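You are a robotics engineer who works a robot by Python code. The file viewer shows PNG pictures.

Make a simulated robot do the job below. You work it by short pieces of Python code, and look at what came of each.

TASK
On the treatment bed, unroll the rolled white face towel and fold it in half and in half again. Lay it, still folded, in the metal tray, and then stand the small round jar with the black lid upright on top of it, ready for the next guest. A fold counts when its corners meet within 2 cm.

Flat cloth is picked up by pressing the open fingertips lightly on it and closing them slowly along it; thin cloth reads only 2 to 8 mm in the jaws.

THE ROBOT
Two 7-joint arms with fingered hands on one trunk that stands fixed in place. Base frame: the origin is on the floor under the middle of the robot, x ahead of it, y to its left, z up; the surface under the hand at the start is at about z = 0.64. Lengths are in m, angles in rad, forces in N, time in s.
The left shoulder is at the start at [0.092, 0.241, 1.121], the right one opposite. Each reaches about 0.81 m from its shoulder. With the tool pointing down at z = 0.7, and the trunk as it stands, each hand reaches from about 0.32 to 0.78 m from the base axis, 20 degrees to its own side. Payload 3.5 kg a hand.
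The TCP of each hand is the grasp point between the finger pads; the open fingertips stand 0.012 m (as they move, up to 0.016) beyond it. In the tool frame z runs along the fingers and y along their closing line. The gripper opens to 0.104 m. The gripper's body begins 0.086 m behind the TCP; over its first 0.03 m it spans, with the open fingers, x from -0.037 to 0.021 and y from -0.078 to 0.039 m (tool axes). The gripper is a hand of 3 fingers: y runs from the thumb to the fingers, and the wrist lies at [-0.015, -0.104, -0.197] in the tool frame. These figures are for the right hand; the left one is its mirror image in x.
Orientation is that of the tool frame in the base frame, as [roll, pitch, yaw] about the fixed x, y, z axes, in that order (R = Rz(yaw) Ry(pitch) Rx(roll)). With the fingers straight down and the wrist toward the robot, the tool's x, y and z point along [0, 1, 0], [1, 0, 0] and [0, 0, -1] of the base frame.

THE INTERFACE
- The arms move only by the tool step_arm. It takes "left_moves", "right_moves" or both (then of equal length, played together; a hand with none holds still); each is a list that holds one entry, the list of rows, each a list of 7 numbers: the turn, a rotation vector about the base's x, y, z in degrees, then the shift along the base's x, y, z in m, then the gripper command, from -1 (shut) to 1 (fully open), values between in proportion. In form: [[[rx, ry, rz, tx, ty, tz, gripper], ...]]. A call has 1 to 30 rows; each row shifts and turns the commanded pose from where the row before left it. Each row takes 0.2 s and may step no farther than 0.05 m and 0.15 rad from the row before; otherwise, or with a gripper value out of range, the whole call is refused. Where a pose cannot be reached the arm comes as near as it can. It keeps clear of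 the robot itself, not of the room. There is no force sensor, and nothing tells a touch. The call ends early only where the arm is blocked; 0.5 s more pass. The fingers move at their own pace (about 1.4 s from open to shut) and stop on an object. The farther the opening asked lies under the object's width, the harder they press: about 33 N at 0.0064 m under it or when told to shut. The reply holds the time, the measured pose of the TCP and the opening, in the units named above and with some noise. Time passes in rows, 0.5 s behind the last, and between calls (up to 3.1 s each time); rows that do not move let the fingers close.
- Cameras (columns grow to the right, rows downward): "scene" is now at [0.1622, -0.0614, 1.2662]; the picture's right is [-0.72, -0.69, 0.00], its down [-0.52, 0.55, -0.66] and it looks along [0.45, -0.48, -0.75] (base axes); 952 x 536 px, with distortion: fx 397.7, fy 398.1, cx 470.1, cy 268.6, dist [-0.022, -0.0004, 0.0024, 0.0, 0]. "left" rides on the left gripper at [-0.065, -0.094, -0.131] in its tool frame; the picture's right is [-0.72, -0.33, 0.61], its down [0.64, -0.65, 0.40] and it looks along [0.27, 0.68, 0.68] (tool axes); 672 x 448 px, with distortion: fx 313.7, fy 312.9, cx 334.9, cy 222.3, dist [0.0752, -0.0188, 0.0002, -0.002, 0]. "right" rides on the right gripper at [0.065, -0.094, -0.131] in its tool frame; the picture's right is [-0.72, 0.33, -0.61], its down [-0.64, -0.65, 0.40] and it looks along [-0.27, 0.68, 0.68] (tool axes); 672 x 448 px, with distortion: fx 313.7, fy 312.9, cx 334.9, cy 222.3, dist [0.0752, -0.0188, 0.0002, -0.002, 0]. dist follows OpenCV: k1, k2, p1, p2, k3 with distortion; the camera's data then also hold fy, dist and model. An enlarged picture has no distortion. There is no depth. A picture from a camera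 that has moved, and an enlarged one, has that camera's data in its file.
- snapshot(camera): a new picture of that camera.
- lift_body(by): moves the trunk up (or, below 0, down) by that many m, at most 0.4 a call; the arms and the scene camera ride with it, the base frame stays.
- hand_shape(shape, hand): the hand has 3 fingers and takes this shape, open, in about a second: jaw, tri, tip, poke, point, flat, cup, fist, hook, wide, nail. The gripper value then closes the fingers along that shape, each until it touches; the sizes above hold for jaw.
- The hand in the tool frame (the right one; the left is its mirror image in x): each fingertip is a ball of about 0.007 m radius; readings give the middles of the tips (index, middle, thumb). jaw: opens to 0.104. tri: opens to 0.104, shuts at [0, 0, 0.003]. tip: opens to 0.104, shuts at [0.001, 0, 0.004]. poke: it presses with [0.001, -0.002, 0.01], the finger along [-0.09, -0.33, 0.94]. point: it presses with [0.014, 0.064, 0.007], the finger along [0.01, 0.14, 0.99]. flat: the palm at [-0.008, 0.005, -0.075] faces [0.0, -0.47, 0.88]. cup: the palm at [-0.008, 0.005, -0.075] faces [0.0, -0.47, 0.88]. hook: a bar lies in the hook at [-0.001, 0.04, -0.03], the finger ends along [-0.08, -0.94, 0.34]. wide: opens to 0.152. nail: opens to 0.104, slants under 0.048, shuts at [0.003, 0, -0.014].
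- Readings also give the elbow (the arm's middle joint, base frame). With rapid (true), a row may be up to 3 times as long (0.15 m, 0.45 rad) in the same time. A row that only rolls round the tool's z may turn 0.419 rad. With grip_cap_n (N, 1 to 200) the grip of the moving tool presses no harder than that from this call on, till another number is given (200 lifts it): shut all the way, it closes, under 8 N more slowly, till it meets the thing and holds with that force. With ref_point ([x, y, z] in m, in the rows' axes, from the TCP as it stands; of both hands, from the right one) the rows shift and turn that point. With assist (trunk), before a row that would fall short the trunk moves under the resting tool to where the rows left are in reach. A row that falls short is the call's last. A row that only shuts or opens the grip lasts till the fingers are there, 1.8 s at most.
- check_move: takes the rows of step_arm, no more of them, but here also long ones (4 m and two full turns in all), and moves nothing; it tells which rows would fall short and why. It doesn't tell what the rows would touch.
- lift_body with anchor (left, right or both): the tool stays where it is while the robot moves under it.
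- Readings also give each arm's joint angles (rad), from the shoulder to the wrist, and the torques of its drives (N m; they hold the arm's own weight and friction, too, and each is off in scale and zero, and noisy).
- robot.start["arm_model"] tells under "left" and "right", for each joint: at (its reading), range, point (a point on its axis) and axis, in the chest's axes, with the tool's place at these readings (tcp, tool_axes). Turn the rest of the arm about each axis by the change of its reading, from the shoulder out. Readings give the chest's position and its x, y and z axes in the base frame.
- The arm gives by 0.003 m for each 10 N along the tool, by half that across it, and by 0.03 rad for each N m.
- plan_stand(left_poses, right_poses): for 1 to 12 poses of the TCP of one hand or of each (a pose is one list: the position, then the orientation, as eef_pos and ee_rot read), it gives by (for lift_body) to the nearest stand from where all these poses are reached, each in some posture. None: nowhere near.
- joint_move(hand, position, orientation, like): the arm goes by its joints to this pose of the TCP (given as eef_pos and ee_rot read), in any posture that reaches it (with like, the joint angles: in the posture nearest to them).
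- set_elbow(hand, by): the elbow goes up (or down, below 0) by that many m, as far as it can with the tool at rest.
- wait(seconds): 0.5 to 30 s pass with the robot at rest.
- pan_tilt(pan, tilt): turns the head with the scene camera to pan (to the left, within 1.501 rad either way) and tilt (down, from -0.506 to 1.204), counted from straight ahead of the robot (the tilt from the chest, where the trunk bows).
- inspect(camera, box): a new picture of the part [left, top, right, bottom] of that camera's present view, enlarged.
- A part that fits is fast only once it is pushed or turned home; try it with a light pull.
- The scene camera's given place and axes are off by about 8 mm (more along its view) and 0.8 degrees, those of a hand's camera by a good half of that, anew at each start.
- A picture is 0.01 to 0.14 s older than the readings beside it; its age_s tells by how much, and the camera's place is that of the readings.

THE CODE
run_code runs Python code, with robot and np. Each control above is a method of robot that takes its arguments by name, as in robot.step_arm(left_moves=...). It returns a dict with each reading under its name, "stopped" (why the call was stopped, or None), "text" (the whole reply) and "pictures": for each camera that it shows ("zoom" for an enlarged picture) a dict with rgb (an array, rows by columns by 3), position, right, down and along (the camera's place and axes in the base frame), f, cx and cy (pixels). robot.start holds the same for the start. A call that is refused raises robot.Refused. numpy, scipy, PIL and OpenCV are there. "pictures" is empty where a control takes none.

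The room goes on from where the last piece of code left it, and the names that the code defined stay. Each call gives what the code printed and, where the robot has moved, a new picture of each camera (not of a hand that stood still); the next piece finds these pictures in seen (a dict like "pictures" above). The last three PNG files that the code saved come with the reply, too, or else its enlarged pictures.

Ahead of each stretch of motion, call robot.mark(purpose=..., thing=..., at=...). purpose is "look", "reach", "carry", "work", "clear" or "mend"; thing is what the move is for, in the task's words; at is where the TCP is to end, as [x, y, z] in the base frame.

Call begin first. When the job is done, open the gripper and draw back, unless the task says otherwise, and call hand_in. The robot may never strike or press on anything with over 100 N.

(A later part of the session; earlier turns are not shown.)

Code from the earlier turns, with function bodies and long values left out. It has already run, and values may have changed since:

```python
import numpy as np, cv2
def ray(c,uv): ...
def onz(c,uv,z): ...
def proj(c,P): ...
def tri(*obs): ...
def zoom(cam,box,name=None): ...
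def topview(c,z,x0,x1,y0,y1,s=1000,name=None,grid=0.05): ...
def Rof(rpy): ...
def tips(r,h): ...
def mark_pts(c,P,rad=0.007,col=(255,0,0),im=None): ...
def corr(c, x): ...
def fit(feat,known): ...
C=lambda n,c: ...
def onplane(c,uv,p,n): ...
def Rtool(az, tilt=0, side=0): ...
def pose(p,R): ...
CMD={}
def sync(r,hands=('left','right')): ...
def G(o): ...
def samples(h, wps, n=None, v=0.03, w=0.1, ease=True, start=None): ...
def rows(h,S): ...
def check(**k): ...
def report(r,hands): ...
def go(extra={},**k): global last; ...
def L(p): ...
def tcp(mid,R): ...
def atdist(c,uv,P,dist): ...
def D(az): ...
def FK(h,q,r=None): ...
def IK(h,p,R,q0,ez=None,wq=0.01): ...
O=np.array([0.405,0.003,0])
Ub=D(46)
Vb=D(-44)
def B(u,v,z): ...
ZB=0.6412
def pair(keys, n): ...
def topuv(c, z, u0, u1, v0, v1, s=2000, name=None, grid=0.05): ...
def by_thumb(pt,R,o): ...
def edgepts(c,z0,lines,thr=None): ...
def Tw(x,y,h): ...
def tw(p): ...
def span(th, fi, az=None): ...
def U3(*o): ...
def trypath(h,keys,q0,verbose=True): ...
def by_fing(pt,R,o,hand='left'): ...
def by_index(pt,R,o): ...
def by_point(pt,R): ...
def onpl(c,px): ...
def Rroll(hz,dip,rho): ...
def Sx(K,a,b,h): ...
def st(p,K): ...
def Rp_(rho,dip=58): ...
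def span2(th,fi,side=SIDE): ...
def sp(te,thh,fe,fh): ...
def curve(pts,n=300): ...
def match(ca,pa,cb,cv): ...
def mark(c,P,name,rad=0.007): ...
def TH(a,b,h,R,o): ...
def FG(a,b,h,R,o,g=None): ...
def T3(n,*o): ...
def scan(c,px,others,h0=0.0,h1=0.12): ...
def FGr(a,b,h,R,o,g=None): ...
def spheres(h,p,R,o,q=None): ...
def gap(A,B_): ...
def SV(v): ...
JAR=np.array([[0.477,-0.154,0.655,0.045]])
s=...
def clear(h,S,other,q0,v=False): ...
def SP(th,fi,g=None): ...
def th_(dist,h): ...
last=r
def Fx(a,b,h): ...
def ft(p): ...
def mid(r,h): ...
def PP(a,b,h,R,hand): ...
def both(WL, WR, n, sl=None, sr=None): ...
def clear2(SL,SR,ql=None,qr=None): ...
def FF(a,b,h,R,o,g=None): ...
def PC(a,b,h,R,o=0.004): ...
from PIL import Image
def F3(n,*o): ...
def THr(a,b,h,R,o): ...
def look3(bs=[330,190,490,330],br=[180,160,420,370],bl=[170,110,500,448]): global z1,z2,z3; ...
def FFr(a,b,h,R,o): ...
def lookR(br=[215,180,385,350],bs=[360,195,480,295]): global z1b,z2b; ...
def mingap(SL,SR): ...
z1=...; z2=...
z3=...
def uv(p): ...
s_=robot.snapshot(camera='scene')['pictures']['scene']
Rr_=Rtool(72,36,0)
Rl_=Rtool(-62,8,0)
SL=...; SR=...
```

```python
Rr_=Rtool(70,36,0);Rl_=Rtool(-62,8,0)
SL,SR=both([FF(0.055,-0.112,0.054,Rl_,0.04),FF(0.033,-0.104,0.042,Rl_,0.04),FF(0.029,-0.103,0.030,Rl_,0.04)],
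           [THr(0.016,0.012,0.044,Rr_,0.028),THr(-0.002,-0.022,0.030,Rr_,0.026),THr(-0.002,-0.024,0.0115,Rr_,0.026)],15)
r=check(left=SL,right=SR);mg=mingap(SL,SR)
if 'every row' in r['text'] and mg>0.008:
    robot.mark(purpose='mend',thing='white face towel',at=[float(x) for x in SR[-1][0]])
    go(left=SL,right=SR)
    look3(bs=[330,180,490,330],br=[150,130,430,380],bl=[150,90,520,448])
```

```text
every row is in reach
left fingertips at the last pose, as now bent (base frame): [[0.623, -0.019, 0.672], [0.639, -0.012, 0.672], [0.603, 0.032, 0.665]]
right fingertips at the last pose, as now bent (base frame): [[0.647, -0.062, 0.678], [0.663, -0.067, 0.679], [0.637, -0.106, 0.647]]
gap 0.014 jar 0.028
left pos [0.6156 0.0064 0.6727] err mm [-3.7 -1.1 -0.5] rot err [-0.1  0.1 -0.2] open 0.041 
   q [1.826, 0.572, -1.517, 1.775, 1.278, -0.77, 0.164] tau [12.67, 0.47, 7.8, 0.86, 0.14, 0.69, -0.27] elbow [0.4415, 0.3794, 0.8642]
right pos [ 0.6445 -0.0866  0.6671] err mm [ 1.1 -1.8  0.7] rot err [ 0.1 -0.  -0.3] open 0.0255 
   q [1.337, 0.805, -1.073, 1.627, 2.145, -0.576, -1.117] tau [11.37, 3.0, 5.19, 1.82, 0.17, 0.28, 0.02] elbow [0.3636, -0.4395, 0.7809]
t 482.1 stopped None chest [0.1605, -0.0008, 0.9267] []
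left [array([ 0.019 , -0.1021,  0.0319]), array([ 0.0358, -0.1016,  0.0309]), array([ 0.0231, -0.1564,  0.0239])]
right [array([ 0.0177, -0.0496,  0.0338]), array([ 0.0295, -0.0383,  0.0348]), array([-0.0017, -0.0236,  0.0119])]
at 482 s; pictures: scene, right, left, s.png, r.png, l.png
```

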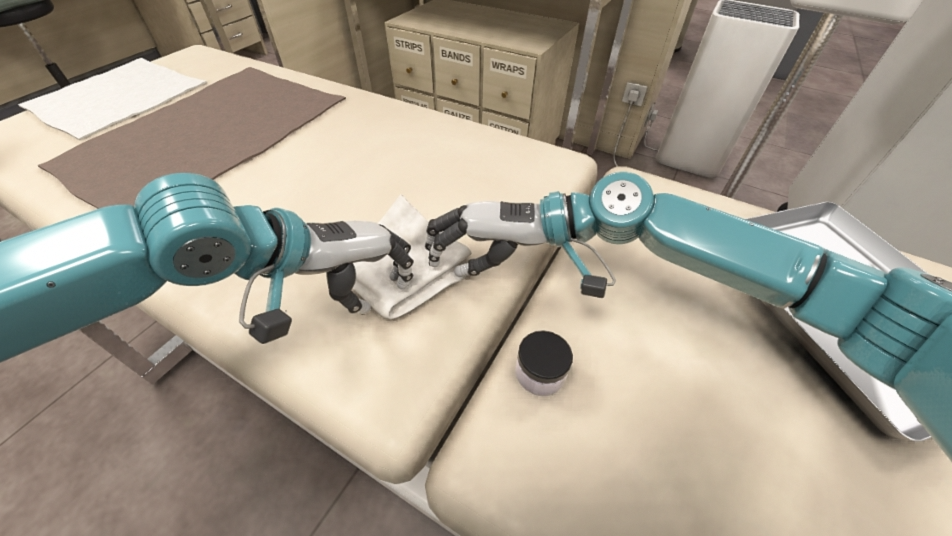

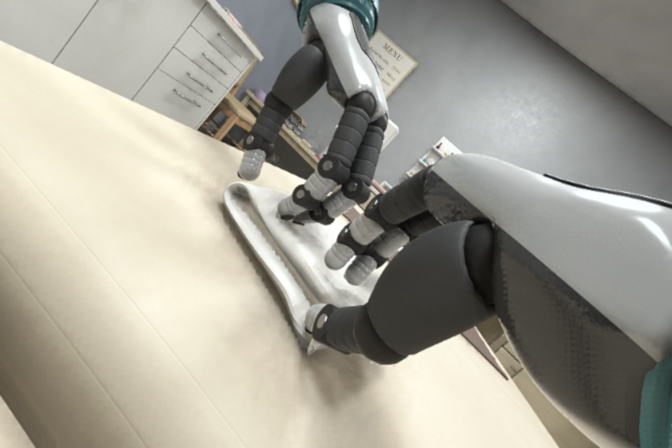

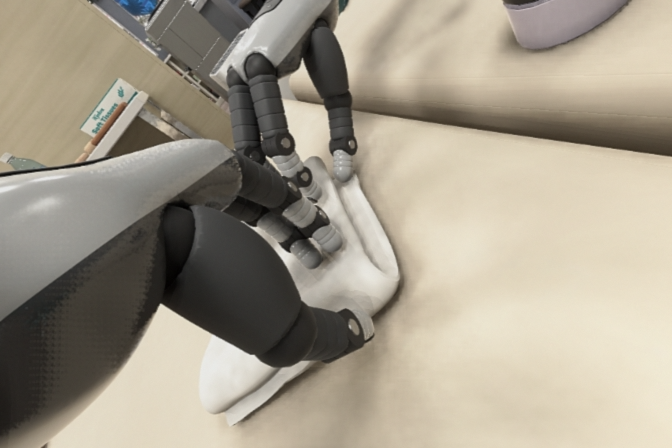

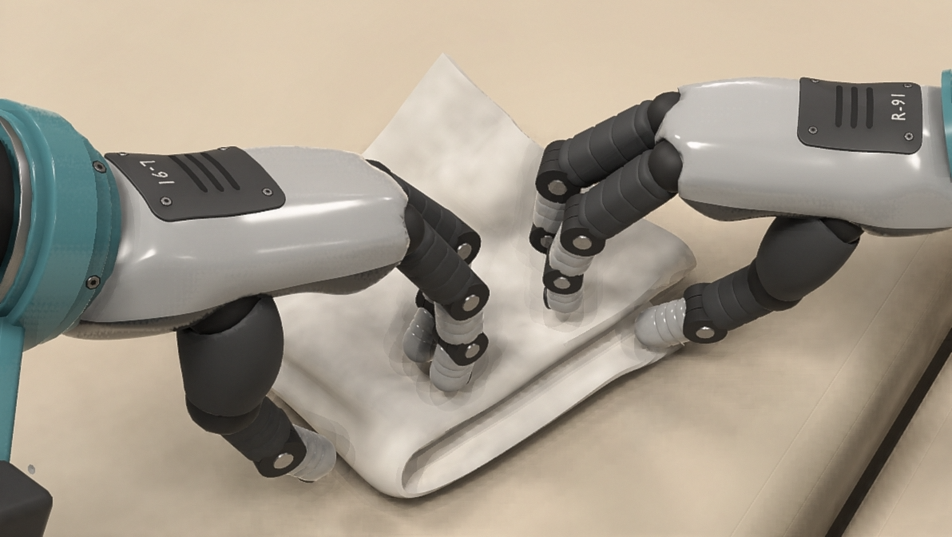

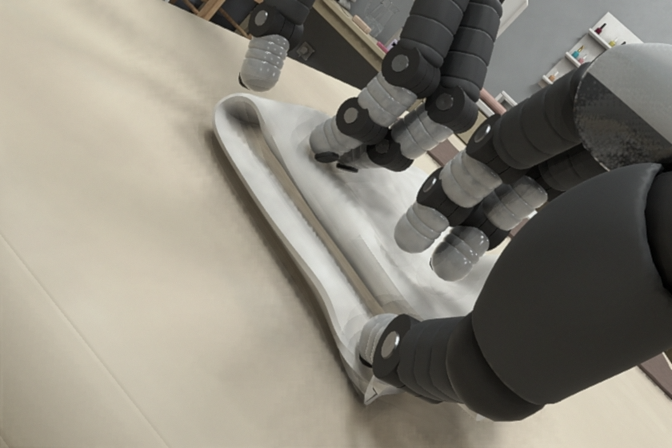

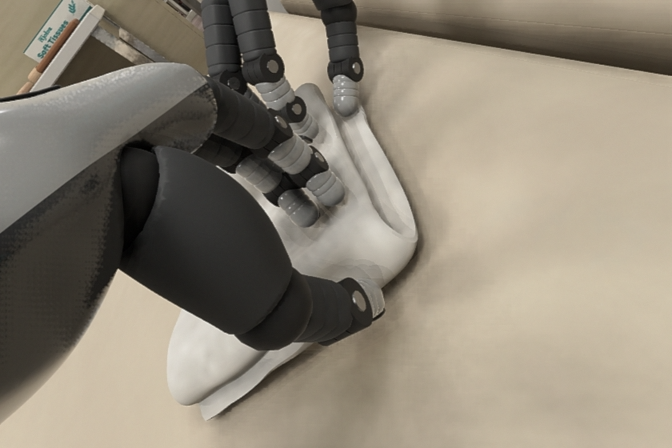

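```python
Rl_=Rtool(-62,7,0)
SL=samples('left',[FF(0.029,-0.103,0.0185,Rl_,0.044)],n=3)
SL+=samples('left',[FF(0.022,-0.121,0.018,Rl_,0.044)],n=7,start=SL[-1])
SR=[CMD['right']]*len(SL)
r=check(left=SL);mg=mingap(SL,SR)
if 'every row' in r['text'] and mg>0.008:
    robot.mark(purpose='mend',thing='white face towel',at=[float(x) for x in SL[-1][0]])
    go(left=SL)
    look3(bs=[330,180,490,330],br=[150,130,430,380],bl=[150,90,520,448])
```

```text
every row is in reach
left fingertips at the last pose, as now bent (base frame): [[0.608, -0.005, 0.66], [0.624, 0.002, 0.66], [0.588, 0.047, 0.654]]
gap 0.013 jar 0.028
left pos [0.5999 0.0213 0.661 ] err mm [-4.1 -0.8 -0.4] rot err [-0.3 -0.1 -0.3] open 0.0429 
   q [1.82, 0.628, -1.548, 1.848, 1.239, -0.756, 0.201] tau [11.87, 1.18, 6.65, 0.51, 0.22, 0.16, -0.35] elbow [0.432, 0.3949, 0.8604]
t 484.7 stopped None chest [0.1603, -0.0008, 0.927] []
left [array([ 0.0112, -0.1187,  0.0187]), array([ 0.0284, -0.1203,  0.0196]), array([ 0.0166, -0.1787,  0.0125])]
right [array([ 0.0175, -0.0515,  0.0354]), array([ 0.0293, -0.0402,  0.0364]), array([-0.0034, -0.024 ,  0.0127])]
at 485 s; pictures: scene, left, s.png, r.png, l.png
```

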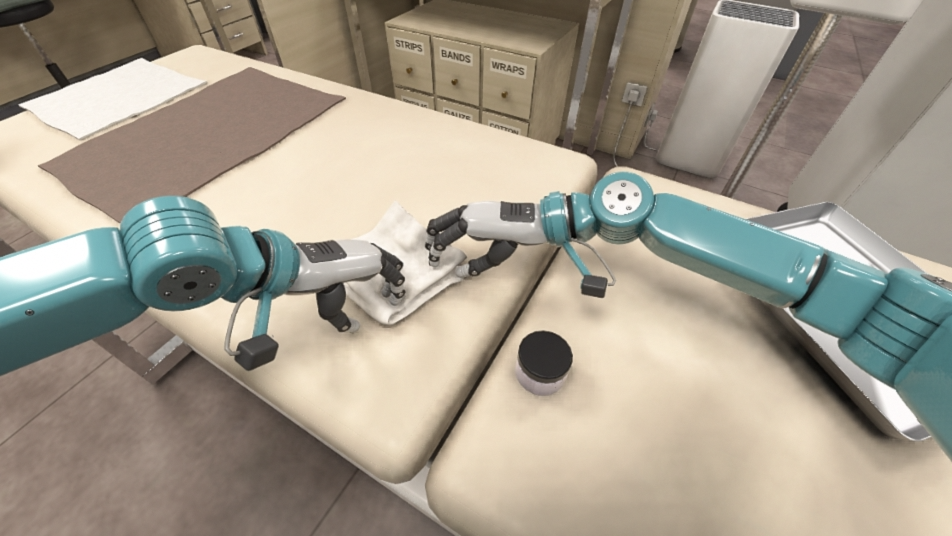

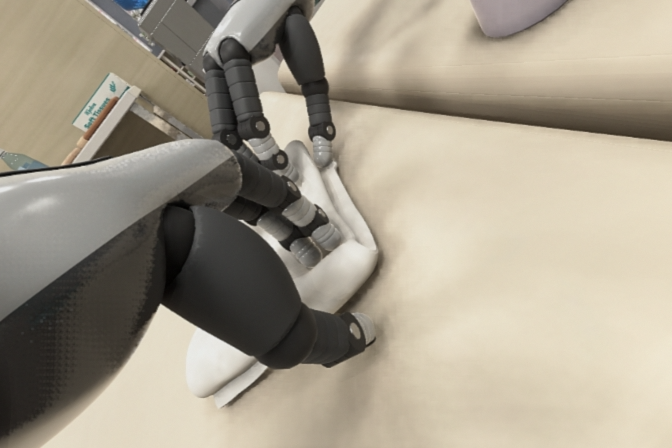

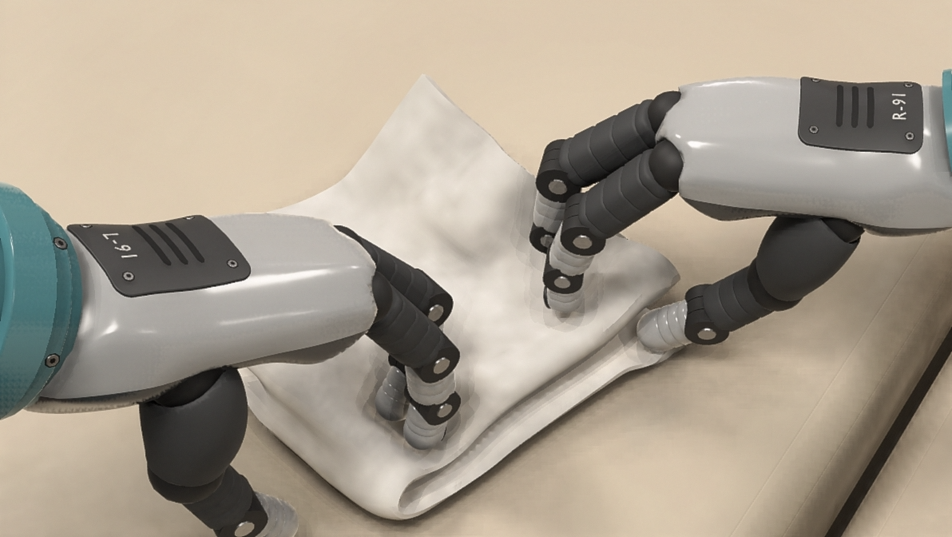

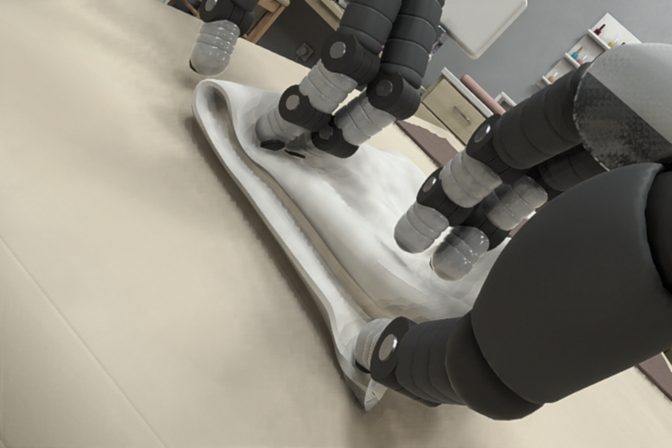

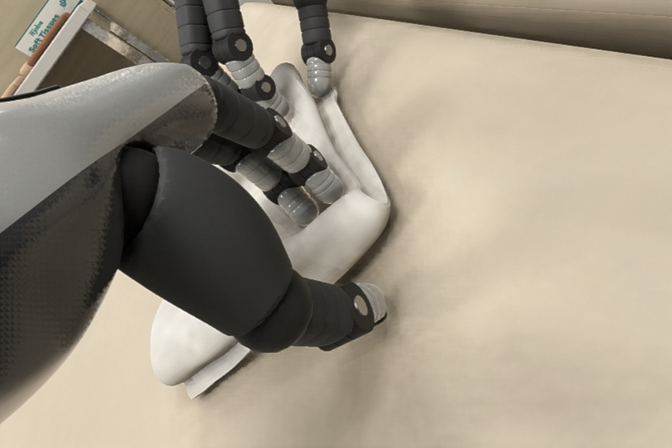

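```python
F3('Uflap',(z1,(679,276)),(z3,(287,64)))
F3('closed',(z1,(397,515)),(z3,(388,205)),(z2,(203,84)))
print('K2',ft(onz(z1,(423,74),ZB+0.0638)))
print('Ulow',ft(onz(z2,(368,410),ZB+0.008)))
```

```text
Uflap [ 0.0048 -0.0074  0.0294] [0.0024, 0.0024]
closed [-0.0061 -0.1459  0.013 ] [0.0013, 0.0018, 0.0017]
K2 [ 0.1278 -0.0334  0.0638]
Ulow [-0.0208 -0.0085  0.008 ]
at 485 s; pictures: none, as the robot has not moved
```

```python
for hh in (0.003,0.008):
    print('open crease low',ft(onz(z3,(192,398),ZB+hh)))
print('open crease top',ft(onz(z3,(158,370),ZB+0.02)))
print('Ulow from left',ft(onz(z3,(335,92),ZB+0.008)))
for px in [(660,357),(600,385),(540,420),(480,465),(430,503)]:
    print('low edge',np.round(ft(onz(z1,px,ZB+0.005)),4))
for px in [(660,295),(600,330),(540,372),(480,425),(430,462)]:
    print('flap edge',np.round(ft(onz(z1,px,ZB+0.020)),4))
for px in [(250,405),(290,445),(330,478),(365,508)]:
    print('crease',np.round(ft(onz(z1,px,ZB+0.008)),4))
```

```text
open crease low [ 0.1414 -0.1583  0.003 ]
open crease low [ 0.1342 -0.1623  0.008 ]
open crease top [ 0.1478 -0.1434  0.02  ]
Ulow from left [-0.0069 -0.0391  0.008 ]
low edge [-0.0081 -0.027   0.005 ]
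low edge [-0.0035 -0.0529  0.005 ]
low edge [-0.0017 -0.08    0.005 ]
low edge [-0.0036 -0.1085  0.005 ]
low edge [-0.0052 -0.1313  0.005 ]
flap edge [ 0.0058 -0.0147  0.02  ]
flap edge [ 0.0072 -0.0433  0.02  ]
flap edge [ 0.006  -0.0726  0.02  ]
flap edge [ 0.0008 -0.1034  0.02  ]
flap edge [-0.0008 -0.1258  0.02  ]
crease [ 0.0729 -0.1574  0.008 ]
crease [ 0.0472 -0.1559  0.008 ]
crease [ 0.0252 -0.1527  0.008 ]
crease [ 0.0061 -0.1504  0.008 ]
at 485 s; pictures: none, as the robot has not moved
```

```python
def LSP(mid,th,lean):
    # left hand: middle fingertip's centre at mid, thumb tip's centre at th (f-frame), leaning by lean about the closing line
    M=Fx(*mid);Th=Fx(*th)
    from scipy.optimize import least_squares
    def res(x):
        R=Rtool(x[0],x[1],lean);o=x[2]
        return R@np.array([0.011,o+0.0145,0.001])-(M-Th)
    x=least_squares(res,[-62,5,0.09],x_scale=[10,10,0.02]).x
    R=Rtool(x[0],x[1],lean)
    return (by_thumb(Th,R,x[2])+np.array([0.0035,0.0005,0.0008]),R,G(x[2])),x
for lean in (-25,25):
    Pz,x=LSP((0.055,-0.055,0.018),(0.046,-0.168,0.010),lean)
    q,*rest=IK('left',Pz[0],Pz[1],np.array(last['left_joint angles']))
    wr=Pz[0]+Pz[1]@np.array([0.015,-0.104,-0.197])
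    print(lean,np.round(x,3),'wrist f',ft(wr),'q',np.round(q,2),rest)
print(robot.start['arm_model']['left'])
```

```text
-25 [-63.636   6.863   0.099] wrist f [ 0.1478 -0.2346  0.1788] q [ 1.65  0.36 -1.2   1.16  1.86 -1.08 -0.43] [np.float64(1.0032257985709818e-05), array([0.4522, 0.3213, 0.8177])]
25 [-64.065   2.159   0.099] wrist f [-0.0209 -0.2225  0.1965] q [ 1.84  0.43 -1.61  1.82  0.73 -0.98  0.37] [np.float64(2.4405213250574063e-06), array([0.4591, 0.339 , 0.8631])]
{'at': [1.25035, 0.27821, -0.88733, 1.83329, 0.50231, -1.85406, 0.96883], 'range': [[-1.15192, 2.96706], [-0.40143, 2.56563], [-2.56563, 2.56563], [0.03491, 2.51327], [-2.86234, 2.86234], [-2.00713, 2.00713], [-3.00197, 3.00197]], 'point': [[0.02, 0.1735, 0.0], [0.02, 0.2405, 0.0], [0.1026, 0.2654, -0.0274], [0.3068, 0.3019, -0.076], [0.3485, 0.2335, -0.0277], [0.3769, 0.0836, 0.0845], [0.4182, 0.0837, 0.0481]], 'axis': [[0.0, -1.0, 0.0], [0.315, 0.0, 0.9491], [-0.9126, -0.2746, 0.3028], [-0.0797, -0.6072, -0.7906], [-0.1504, 0.7913, -0.5926], [-0.5443, -0.5667, -0.6186], [-0.7504, -0.0008, 0.661]], 'slides': [False, False, False, False, False, False, False], 'tcp': [0.519, 0.0687, -0.0877], 'tool_axes': [[-0.0009, 1.0, 0.0002], [0.9795, 0.0008, 0.2015], [0.2015, 0.0004, -0.9795]]}
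at 485 s; pictures: none, as the robot has not moved
```

```python
Rg=Rtool(33,41,0)
L1=LSP((0.055,-0.058,0.048),(0.046,-0.172,0.040),-25)[0]
WL=[FF(0.022,-0.121,0.040,Rtool(-62,7,0),0.05),FF(0.038,-0.100,0.052,Rtool(-63,7,-10),0.07),L1]
WR=[THr(-0.010,-0.018,0.034,Rtool(68,37,0),0.032),THr(-0.046,-0.040,0.034,Rtool(52,39,0),0.042),THr(-0.042,-0.078,0.022,Rg,0.05)]
SL,SR=both(WL,WR,16)
r=check(left=SL,right=SR);mg=mingap(SL,SR)
# later poses, for clearance only
L2=LSP((0.055,-0.058,0.0175),(0.046,-0.170,0.010),-25)[0];L3=LSP((0.055,-0.058,0.0175),(0.046,-0.143,0.016),-25)[0]
mingap([L2,L3,L3,L3],[WR[-1],WR[-1],THr(0.008,-0.090,0.014,Rg,0.05),THr(0.010,-0.090,0.022,Rg,0.016)])
if 'every row' in r['text'] and mg>0.008:
    robot.mark(purpose='reach',thing='white face towel',at=[float(x) for x in SR[-1][0]])
    go(left=SL,right=SR)
    look3(bs=[330,180,490,330],br=[150,130,430,380],bl=[100,40,560,448])
```

```text
every row is in reach
left fingertips at the last pose, as now bent (base frame): [[0.648, -0.024, 0.693], [0.662, -0.018, 0.686], [0.628, 0.032, 0.684]]
right fingertips at the last pose, as now bent (base frame): [[0.61, -0.042, 0.696], [0.62, -0.056, 0.696], [0.587, -0.065, 0.669]]
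gap 0.024 jar 0.016
gap 0.007 jar -0.004
SHORT clock: 489.6
left_eef_pos: [0.6331, 0.0151, 0.6935]
left_ee_rot: [3.016, 0.326, 0.413]
left_opening: 0.0956
left_shape: jaw
left_fingertips: [[-0.0069, 0.056, 0.0044], [0.0109, 0.0556, 0.0036], [0.0003, -0.0573, 0.0021]]
left_joint angles: [1.777, 0.496, -1.363, 1.405, 1.866, -0.955, -0.304]
left_joint torques: [13.64, 0.43, 7.46, 1.08, 0.62, 0.53, -0.29]
left_elbow: [0.448, 0.3598, 0.8524]
right_eef_pos: [0.6022, -0.0777, 0.6919]
right_ee_rot: [2.437, 0.004, 2.29]
right_opening: 0.0478
right_shape: jaw
right_fingertips: [[0.0064, 0.0306, 0.0041], [-0.0117, 0.0306, 0.004], [-0.0005, -0.0328, 0.0037]]
right_joint angles: [0.843, 0.771, -0.709, 2.206, 0.405, -0.565, 0.454]
right_joint torques: [8.59, 3.91, 4.86, 3.53, -0.04, 0.88, 0.03]
right_elbow: [0.2841, -0.4383, 0.7136]
left joints allow a turn about the tool's z of: [0.873, -2.793]
right joints allow a turn about the tool's z of: [1.396, -0.524]
trunk travel left (down, up): [-0.022, 0.732]
chest position: [0.1605, 0.0007, 0.9282]
chest axes: [[0.8961, 0.0, -0.4438], [0.0, 1.0, -0.0001], [0.4438, 0.0001, 0.8961]]
head pan, tilt: [-0.251, 0.85]
stopped in row 15 (right hand): the arm was blocked; the commanded pose is now the measured one
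left pos [0.6331 0.0151 0.6935] err mm [-12.3   9.6   2.1] rot err [ 2.7 -5.5  0.3] open 0.0956 
   q [1.777, 0.496, -1.363, 1.405, 1.866, -0.955, -0.304] tau [13.64, 0.43, 7.46, 1.08, 0.62, 0.53, -0.29] elbow [0.448, 0.3598, 0.8524]
right pos [ 0.6022 -0.0777  0.6919] err mm [  5.1 -21.8   5.9] rot err [-0.6  0.4  8.2] open 0.0478 
   q [0.843, 0.771, -0.709, 2.206, 0.405, -0.565, 0.454] tau [8.59, 3.91, 4.86, 3.53, -0.04, 0.88, 0.03] elbow [0.2841, -0.4383, 0.7136]
t 489.6 stopped stopped in row 15 (right hand): the arm was blocked; the commanded pose is now the measured one chest [0.1605, 0.0007, 0.9282] ['stopped in row 15 (right hand): the arm was blocked; the commanded pose is now the measured one']
left [array([ 0.0351, -0.0731,  0.057 ]), array([ 0.0521, -0.0727,  0.052 ]), array([ 0.0439, -0.1855,  0.0434])]
right [array([-0.002 , -0.0725,  0.0674]), array([ 0.0024, -0.055 ,  0.0675]), array([-0.0473, -0.0535,  0.0266])]
at 490 s; pictures: scene, right, left, s.png, r.png, l.png
```

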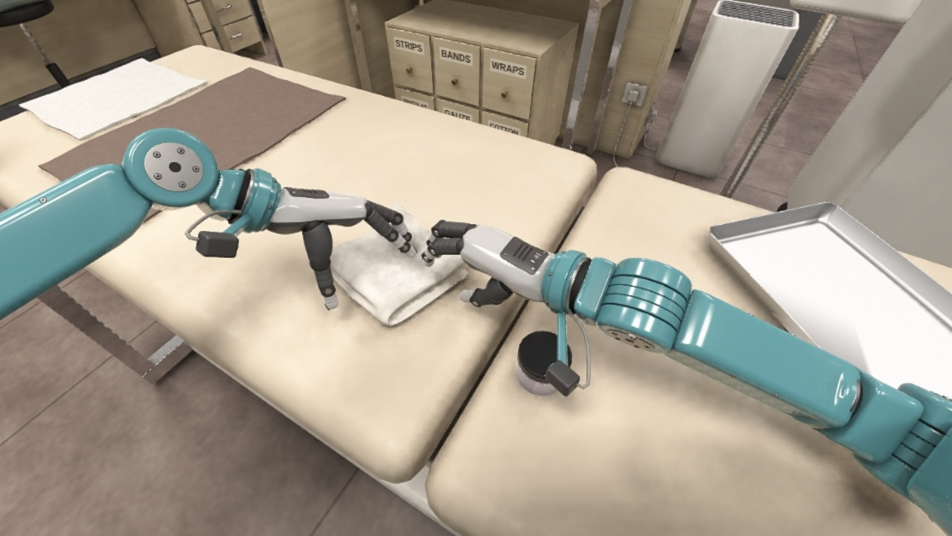

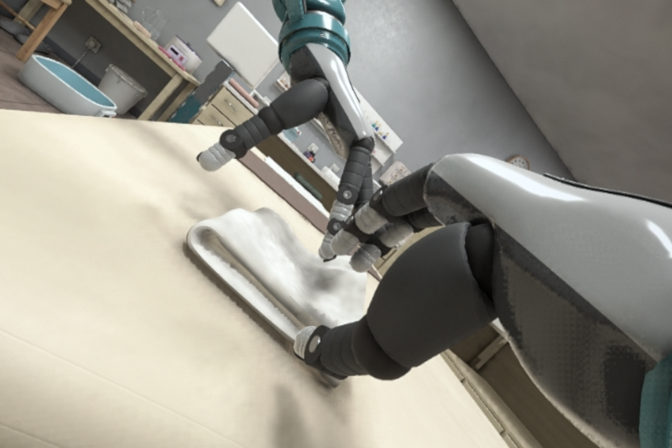

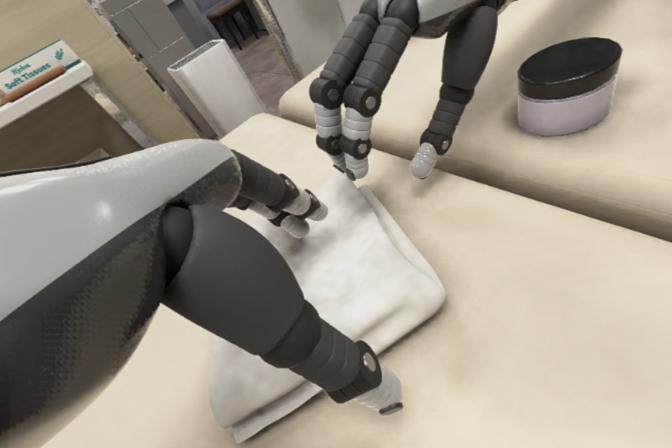

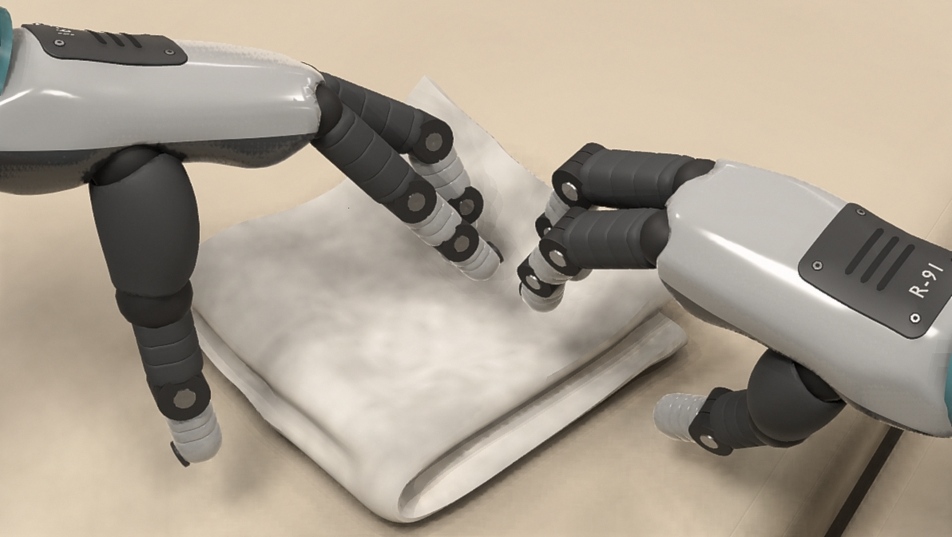

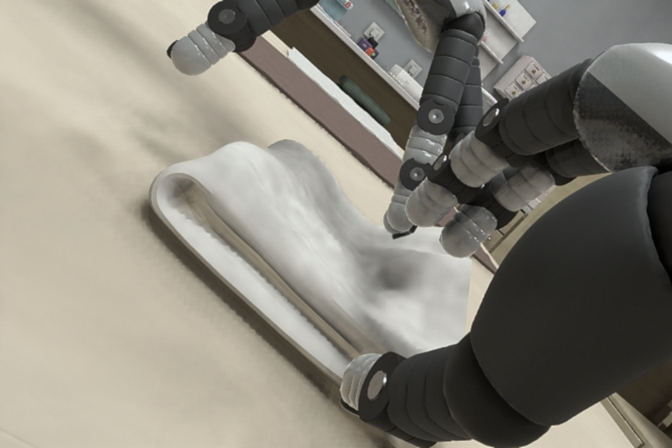

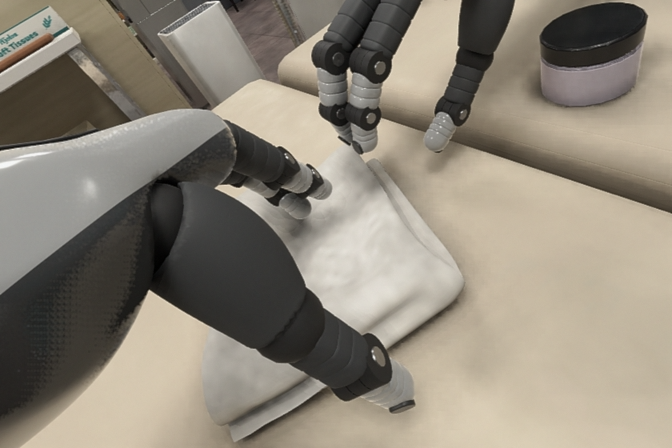

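```python
now_=robot.snapshot(camera='scene')['pictures']['scene']
a_=s_['rgb'][170:500,480:952];b_=now_['rgb'][170:500,480:952]
Image.fromarray(np.vstack([a_,b_])).resize((944,1320),Image.LANCZOS).save('cmp.png')
qr=np.array([1.337, 0.805, -1.073, 1.627, 2.145, -0.576, -1.117])
for s1 in SR:
    qr,e_,el=IK('right',s1[0],s1[1],qr);print(np.round(qr,2),np.round(el,3))
print(robot.start['arm_model']['right']['range'])
```

```text
[ 1.33  0.81 -1.07  1.63  2.14 -0.58 -1.12] [ 0.361 -0.44   0.784]
[ 1.34  0.82 -1.07  1.64  2.14 -0.57 -1.11] [ 0.36  -0.442  0.786]
[ 1.34  0.83 -1.07  1.66  2.14 -0.56 -1.09] [ 0.359 -0.445  0.789]
[ 1.35  0.84 -1.08  1.68  2.14 -0.55 -1.07] [ 0.358 -0.448  0.792]
[ 1.36  0.86 -1.08  1.7   2.13 -0.54 -1.05] [ 0.356 -0.451  0.795]
[ 1.36  0.87 -1.09  1.72  2.12 -0.51 -1.03] [ 0.354 -0.454  0.797]
[ 1.38  0.92 -1.15  1.81  2.04 -0.38 -0.91] [ 0.347 -0.464  0.805]
[ 1.45  0.98 -1.3   1.91  1.9  -0.22 -0.72] [ 0.342 -0.475  0.822]
[ 1.27  0.98 -1.1   2.01  1.33 -0.25 -0.21] [ 0.324 -0.476  0.798]
[ 1.07  0.94 -0.9   2.08  1.01 -0.35  0.03] [ 0.306 -0.469  0.768]
[ 0.92  0.86 -0.75  2.14  0.78 -0.45  0.18] [ 0.292 -0.456  0.74 ]
[ 0.82  0.77 -0.65  2.19  0.59 -0.55  0.27] [ 0.28  -0.436  0.712]
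[ 0.74  0.66 -0.6   2.23  0.42 -0.65  0.33] [ 0.269 -0.412  0.687]
[ 0.68  0.57 -0.58  2.25  0.28 -0.71  0.35] [ 0.26  -0.389  0.668]
[ 0.66  0.51 -0.58  2.26  0.2  -0.75  0.37] [ 0.255 -0.373  0.658]
[ 0.65  0.48 -0.58  2.26  0.17 -0.76  0.37] [ 0.253 -0.366  0.654]
[[-1.15192, 2.96706], [-0.40143, 2.56563], [-2.56563, 2.56563], [0.03491, 2.51327], [-2.86234, 2.86234], [-2.00713, 2.00713], [-3.00197, 3.00197]]
at 490 s; pictures: cmp.png
```

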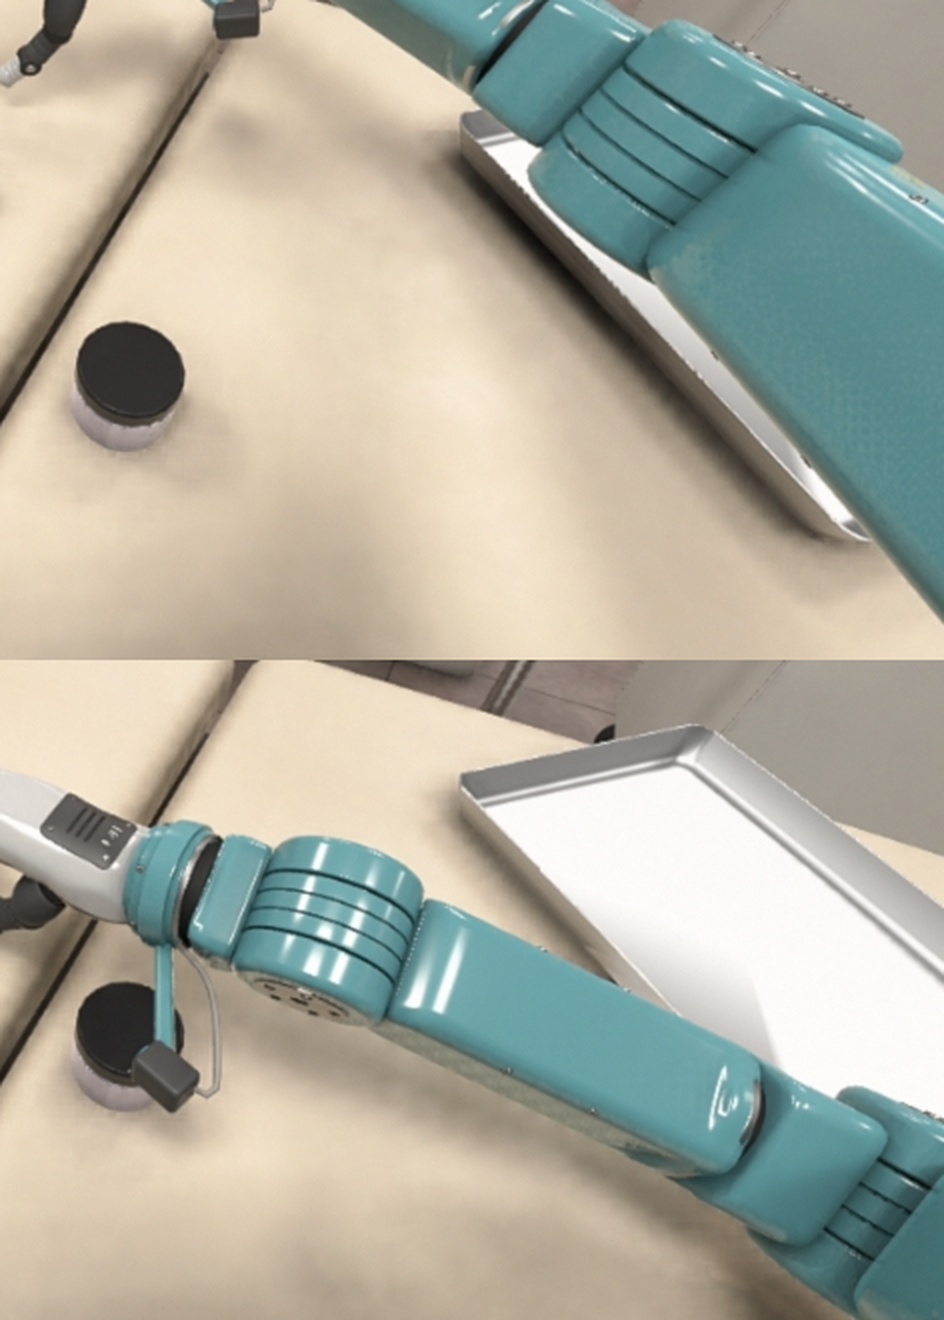

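```python
def elb(h,S,q0=None,show=True):
    q=np.array(last[h+'_joint angles']) if q0 is None else q0;zs=[];ws=[];er=0
    for s1 in S:
        q,e_,el=IK(h,s1[0],s1[1],q);zs.append(el);er=max(er,e_);ws.append(FK(h,q)[2][5][2])
    zs=np.array(zs)
    if show: print(h,'elbow min z %.3f'%zs[:,2].min(),'end',np.round(zs[-1],3),'wrist min z %.3f'%min(ws),'q',np.round(q,2),'err %.4f'%er)
    return zs[:,2].min(),q
qn=np.array(last['right_joint angles']);Pn=CMD['right']
for ez in (0.78,0.82,0.86,0.9):
    q=qn
    for e_z in np.linspace(0.72,ez,8): q,e_,el=IK('right',Pn[0],Pn[1],q,ez=e_z)
    print('ez',ez,np.round(q,2),np.round(el,3),round(e_,4))
    Rg=Rtool(34,38,0)
    S1=samples('right',[THr(-0.03,-0.085,0.02,Rg,0.05),THr(0.008,-0.09,0.016,Rg,0.05)],n=8)
    m_,q1=elb('right',S1,q)
    S2=samples('right',[(np.array([0.66,-0.06,0.83]),Rtool(32,38,0),-1),(np.array([0.62,-0.33,0.86]),Rtool(20,38,0),-1),(np.array([0.55,-0.59,0.82]),Rtool(7,38,0),-1)],n=20,start=S1[-1])
    m_,q2=elb('right',S2,q1)
    S3=samples('right',[(np.array([0.45,-0.59,0.665]),Rtool(7,38,0),-1)],n=10,start=S2[-1])
    m_,q3=elb('right',S3,q2)
print(CMD['left'],CMD['right'])
```

```text
ez 0.78 [ 1.19  0.95 -1.15  2.21  0.01 -0.5   1.05] [ 0.319 -0.469  0.78 ] 0.0
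right elbow min z 0.743 end [ 0.364 -0.403  0.744] wrist min z 0.770 q [ 1.23  0.66 -1.17  2.07 -0.04 -0.76  1.03] err 0.0000
right elbow min z 0.749 end [ 0.089 -0.529  0.899] wrist min z 0.780 q [ 2.22  1.97 -1.7   1.7   2.38 -0.5  -0.92] err 0.0000
right elbow min z 0.805 end [ 0.023 -0.473  0.805] wrist min z 0.756 q [ 2.58  2.34 -2.18  1.69  2.49 -0.63 -1.44] err 0.0000
ez 0.82 [ 1.46  0.99 -1.47  2.21 -0.23 -0.51  1.41] [ 0.34  -0.476  0.82 ] 0.0
right elbow min z 0.795 end [ 0.393 -0.414  0.795] wrist min z 0.770 q [ 1.5   0.71 -1.49  2.07 -0.15 -0.78  1.36] err 0.0000
right elbow min z 0.801 end [ 0.091 -0.527  0.881] wrist min z 0.780 q [ 2.38  1.98 -1.79  1.7   2.24 -0.55 -0.82] err 0.0000
right elbow min z 0.787 end [ 0.025 -0.465  0.787] wrist min z 0.756 q [ 2.67  2.38 -2.17  1.69  2.35 -0.68 -1.34] err 0.0000
ez 0.86 [ 1.75  0.98 -1.8   2.21 -0.42 -0.57  1.72] [ 0.361 -0.474  0.86 ] 0.0
right elbow min z 0.847 end [ 0.418 -0.411  0.847] wrist min z 0.770 q [ 1.76  0.69 -1.8   2.07 -0.25 -0.83  1.66] err 0.0000
right elbow min z 0.850 end [ 0.098 -0.524  0.85 ] wrist min z 0.780 q [ 2.65  2.02 -1.92  1.7   2.04 -0.66 -0.7 ] err 0.0000
right elbow min z 0.757 end [ 0.034 -0.451  0.757] wrist min z 0.756 q [ 2.8   2.45 -2.14  1.69  2.14 -0.79 -1.22] err 0.0000
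ez 0.9 [ 2.01  0.92 -2.11  2.21 -0.57 -0.65  1.99] [ 0.381 -0.464  0.9  ] 0.0
right elbow min z 0.895 end [ 0.437 -0.395  0.895] wrist min z 0.770 q [ 1.99  0.62 -2.07  2.07 -0.31 -0.88  1.92] err 0.0000
right elbow min z 0.812 end [ 0.114 -0.516  0.812] wrist min z 0.779 q [ 2.96  2.08 -2.05  1.7   1.84 -0.81 -0.62] err 0.0000
right elbow min z 0.726 end [ 0.051 -0.435  0.726] wrist min z 0.756 q [ 2.96  2.52 -2.1   1.69  1.96 -0.92 -1.13] err 0.0000
(array([0.6331, 0.0151, 0.6935]), array([[ 0.8677,  0.4349, -0.2407],
       [ 0.3802, -0.8926, -0.2423],
       [-0.3203,  0.1187, -0.9399]]), 0.9155173939335348) (array([ 0.6022, -0.0777,  0.6919]), array([[-0.6588,  0.5715,  0.4893],
       [ 0.7523,  0.5039,  0.4244],
       [-0.004 ,  0.6477, -0.7619]]), -0.038461538461538325)
at 490 s; pictures: none, as the robot has not moved
```

```python
F3('closed',(z1,(400,518)),(z2,(160,185)),(z3,(463,283)))
F3('Ulow',(z1,(686,338)),(z3,(378,160)))
for px in [(660,358),(600,395),(540,437),(480,478),(430,510)]:
    print('low edge',np.round(ft(onz(z1,px,ZB+0.004)),4))
for px in [(660,300),(600,338),(540,378),(480,425),(430,462)]:
    print('flap edge',np.round(ft(onz(z1,px,ZB+0.020)),4))
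for px in [(215,362),(250,405),(290,445),(330,478),(365,508)]:
    print('crease',np.round(ft(onz(z1,px,ZB+0.008)),4))
print('K2',ft(onz(z1,(427,76),ZB+0.0638)))
qq=qn
for e_z in np.linspace(0.72,0.81,8): qq,e_,el=IK('right',Pn[0],Pn[1],qq,ez=e_z)
ql=np.array(last['left_joint angles'])
for lean in (-25,-32):
  L3=LSP((0.058,-0.054,0.0175),(0.048,-0.145,0.016),lean)[0]
  A_=spheres('left',L3[0],L3[1],(L3[2]+1)*0.052,IK('left',L3[0],L3[1],ql)[0])
  for hd,tl in [(33,41),(33,36),(38,36),(28,36),(33,32)]:
    out=[]
    for th,o in [((-0.025,-0.088,0.016),0.05),((0.008,-0.09,0.016),0.05),((0.010,-0.09,0.024),0.016)]:
        Pz=THr(*th,Rtool(hd,tl,0),o);B_=spheres('right',Pz[0],Pz[1],o,IK('right',Pz[0],Pz[1],qq)[0])
        out.append((round(gap(A_,B_),3),round(gap(B_,JAR),3)))
    print(lean,hd,tl,[(float(a),float(b)) for a,b in out])
```

```text
closed [-0.005  -0.1444  0.0103] [0.0014, 0.0024, 0.002]
Ulow [-0.0099 -0.0153  0.0087] [0.0004, 0.0004]
low edge [-0.0076 -0.0265  0.004 ]
low edge [-0.0063 -0.0553  0.004 ]
low edge [-0.0069 -0.0842  0.004 ]
low edge [-0.0072 -0.1115  0.004 ]
low edge [-0.0066 -0.1328  0.004 ]
flap edge [ 0.0041 -0.0161  0.02  ]
flap edge [ 0.0046 -0.0455  0.02  ]
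flap edge [ 0.0041 -0.0741  0.02  ]
flap edge [ 0.0012 -0.1032  0.02  ]
flap edge [-0.0004 -0.1258  0.02  ]
crease [ 0.1007 -0.1569  0.008 ]
crease [ 0.0735 -0.1575  0.008 ]
crease [ 0.0476 -0.1559  0.008 ]
crease [ 0.0255 -0.1528  0.008 ]
crease [ 0.0065 -0.1504  0.008 ]
K2 [ 0.1265 -0.0326  0.0638]
-25 33 41 [(0.034, 0.007), (0.011, 0.001), (0.022, -0.002)]
-25 33 36 [(0.03, 0.019), (0.006, 0.017), (0.02, 0.015)]
-25 38 36 [(0.033, 0.019), (0.006, 0.017), (0.022, 0.015)]
-25 28 36 [(0.027, 0.022), (0.004, 0.019), (0.019, 0.017)]
-25 33 32 [(0.027, 0.03), (0.003, 0.029), (0.019, 0.027)]
-32 33 41 [(0.033, 0.007), (0.017, 0.001), (0.021, -0.002)]
-32 33 36 [(0.029, 0.019), (0.013, 0.017), (0.02, 0.015)]
-32 38 36 [(0.033, 0.019), (0.015, 0.017), (0.021, 0.015)]
-32 28 36 [(0.027, 0.022), (0.011, 0.019), (0.018, 0.017)]
-32 33 32 [(0.027, 0.03), (0.008, 0.029), (0.019, 0.027)]
at 490 s; pictures: none, as the robot has not moved
```

```python
robot.mark(purpose='mend',thing='white face towel',at=[float(x) for x in CMD['right'][0]])
last=robot.set_elbow(hand='right',by=0.10)
print(last['stopped'],last['right_elbow'],last['right_joint angles'],last['right_eef_pos'],last['right_ee_rot'])
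Rg=Rtool(34,37,0)
L1=LSP((0.058,-0.055,0.040),(0.048,-0.169,0.032),-32)[0]
L2,x2=LSP((0.058,-0.054,0.0180),(0.048,-0.168,0.0105),-32);print(x2)
SL,SR=both([L1,L2],[THr(-0.046,-0.072,0.028,Rtool(37,38,0),0.054),THr(-0.042,-0.086,0.026,Rg,0.056)],10)
r=check(left=SL,right=SR);mg=mingap(SL,SR);ez,_=elb('right',SR);el_,_=elb('left',SL)
if 'every row' in r['text'] and mg>0.008 and min(ez,el_)>0.75 and not last['stopped']:
    robot.mark(purpose='reach',thing='white face towel',at=[float(x) for x in SL[-1][0]])
    go(left=SL,right=SR)
    look3(bs=[330,180,490,330],br=[130,130,430,400],bl=[100,40,560,448])
```

```text
None [0.3371, -0.4739, 0.8135] [1.414, 0.984, -1.407, 2.206, -0.182, -0.51, 1.342] [0.6023, -0.0779, 0.692] [2.436, 0.005, 2.288]
[-62.7556   7.1081   0.0997]
every row is in reach
left fingertips at the last pose, as now bent (base frame): [[0.667, -0.049, 0.668], [0.682, -0.043, 0.658], [0.622, 0.053, 0.652]]
right fingertips at the last pose, as now bent (base frame): [[0.616, -0.026, 0.707], [0.625, -0.04, 0.707], [0.577, -0.06, 0.669]]
gap 0.022 jar 0.019
right elbow min z 0.796 end [ 0.367 -0.442  0.796] wrist min z 0.775 q [ 1.44  0.83 -1.44  2.26 -0.12 -0.85  1.3 ] err 0.0000
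left elbow min z 0.827 end [0.458 0.31  0.827] wrist min z 0.807 q [ 1.68  0.32 -1.28  1.    2.06 -1.11 -0.53] err 0.0000
left pos [0.6505 0.0036 0.6602] err mm [ 0.5  0.2 -1.9] rot err [-0.3 -0.3 -0.1] open 0.0965 
   q [1.676, 0.321, -1.262, 0.998, 2.053, -1.119, -0.534] tau [13.2, 0.62, 5.57, 1.62, 0.41, 0.31, -0.32] elbow [0.457, 0.311, 0.8245]
right pos [ 0.5967 -0.0467  0.6917] err mm [ 0.1 -0.5  1.5] rot err [ 0.1 -0.2  0. ] open 0.0551 
   q [1.447, 0.826, -1.45, 2.262, -0.124, -0.853, 1.311] tau [10.04, 1.03, 5.94, 2.46, -0.57, 0.16, 0.02] elbow [0.368, -0.4429, 0.7966]
t 493.2 stopped None chest [0.1601, 0.0007, 0.9286] []
left [array([ 0.0476, -0.0563,  0.026 ]), array([ 0.0623, -0.0521,  0.0175]), array([ 0.0527, -0.1673,  0.0096])]
right [array([ 0.0122, -0.0991,  0.0689]), array([ 0.0146, -0.0835,  0.0689]), array([-0.0422, -0.0861,  0.0261])]
at 493 s; pictures: scene, right, left, s.png, r.png, l.png
```

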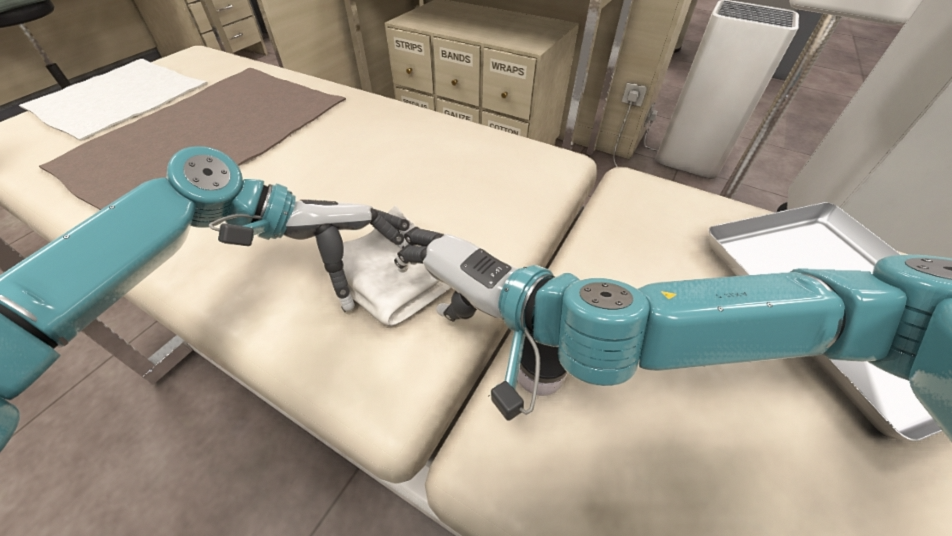

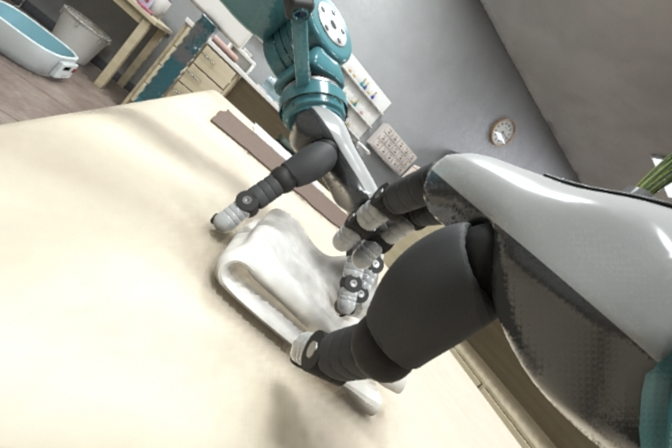

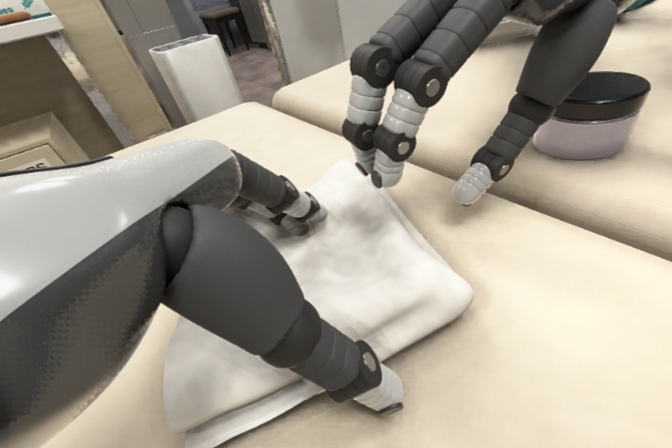

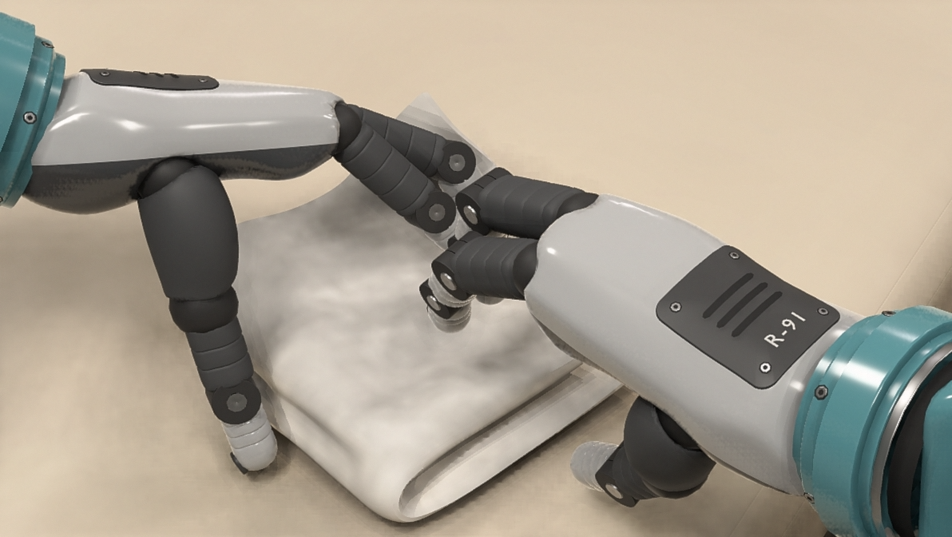

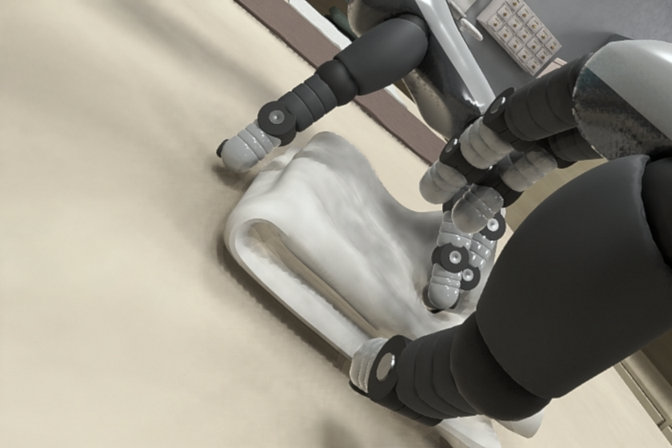

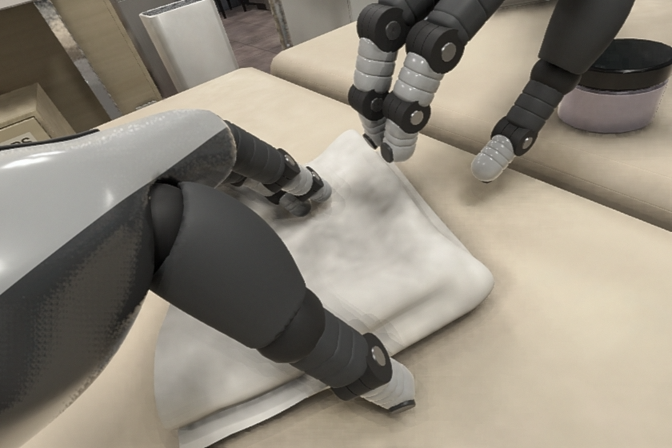

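```python
La=LSP((0.058,-0.054,0.0180),(0.047,-0.156,0.0105),-32)[0]
Lb=LSP((0.058,-0.054,0.0180),(0.046,-0.146,0.019),-32)[0]
SL=samples('left',[La,Lb],n=9)
r=check(left=SL);mg=mingap(SL,[CMD['right']]*len(SL))
if 'every row' in r['text'] and mg>0.008:
    robot.mark(purpose='work',thing='white face towel',at=[float(x) for x in SL[-1][0]])
    go(left=SL)
    look3(bs=[330,180,490,330],br=[150,160,430,430],bl=[100,40,560,448])
```

```text
every row is in reach
left fingertips at the last pose, as now bent (base frame): [[0.673, -0.059, 0.668], [0.687, -0.054, 0.659], [0.625, 0.042, 0.66]]
gap 0.044 jar 0.032
left pos [ 0.6529 -0.0064  0.6658] err mm [-1.3  0.9 -0.6] rot err [0.1 0.1 0. ] open 0.059 
   q [1.717, 0.272, -1.292, 0.955, 2.019, -1.133, -0.45] tau [13.82, 0.57, 4.91, 1.09, 0.32, -0.1, -0.3] elbow [0.4631, 0.2944, 0.837]
t 495.5 stopped None chest [0.1601, 0.0006, 0.9285] []
left [array([ 0.0457, -0.0636,  0.0267]), array([ 0.0599, -0.0597,  0.0179]), array([ 0.0491, -0.1355,  0.0203])]
right [array([ 0.0122, -0.0991,  0.0689]), array([ 0.0146, -0.0836,  0.0689]), array([-0.0422, -0.0861,  0.0261])]
at 496 s; pictures: scene, left, s.png, r.png, l.png
```

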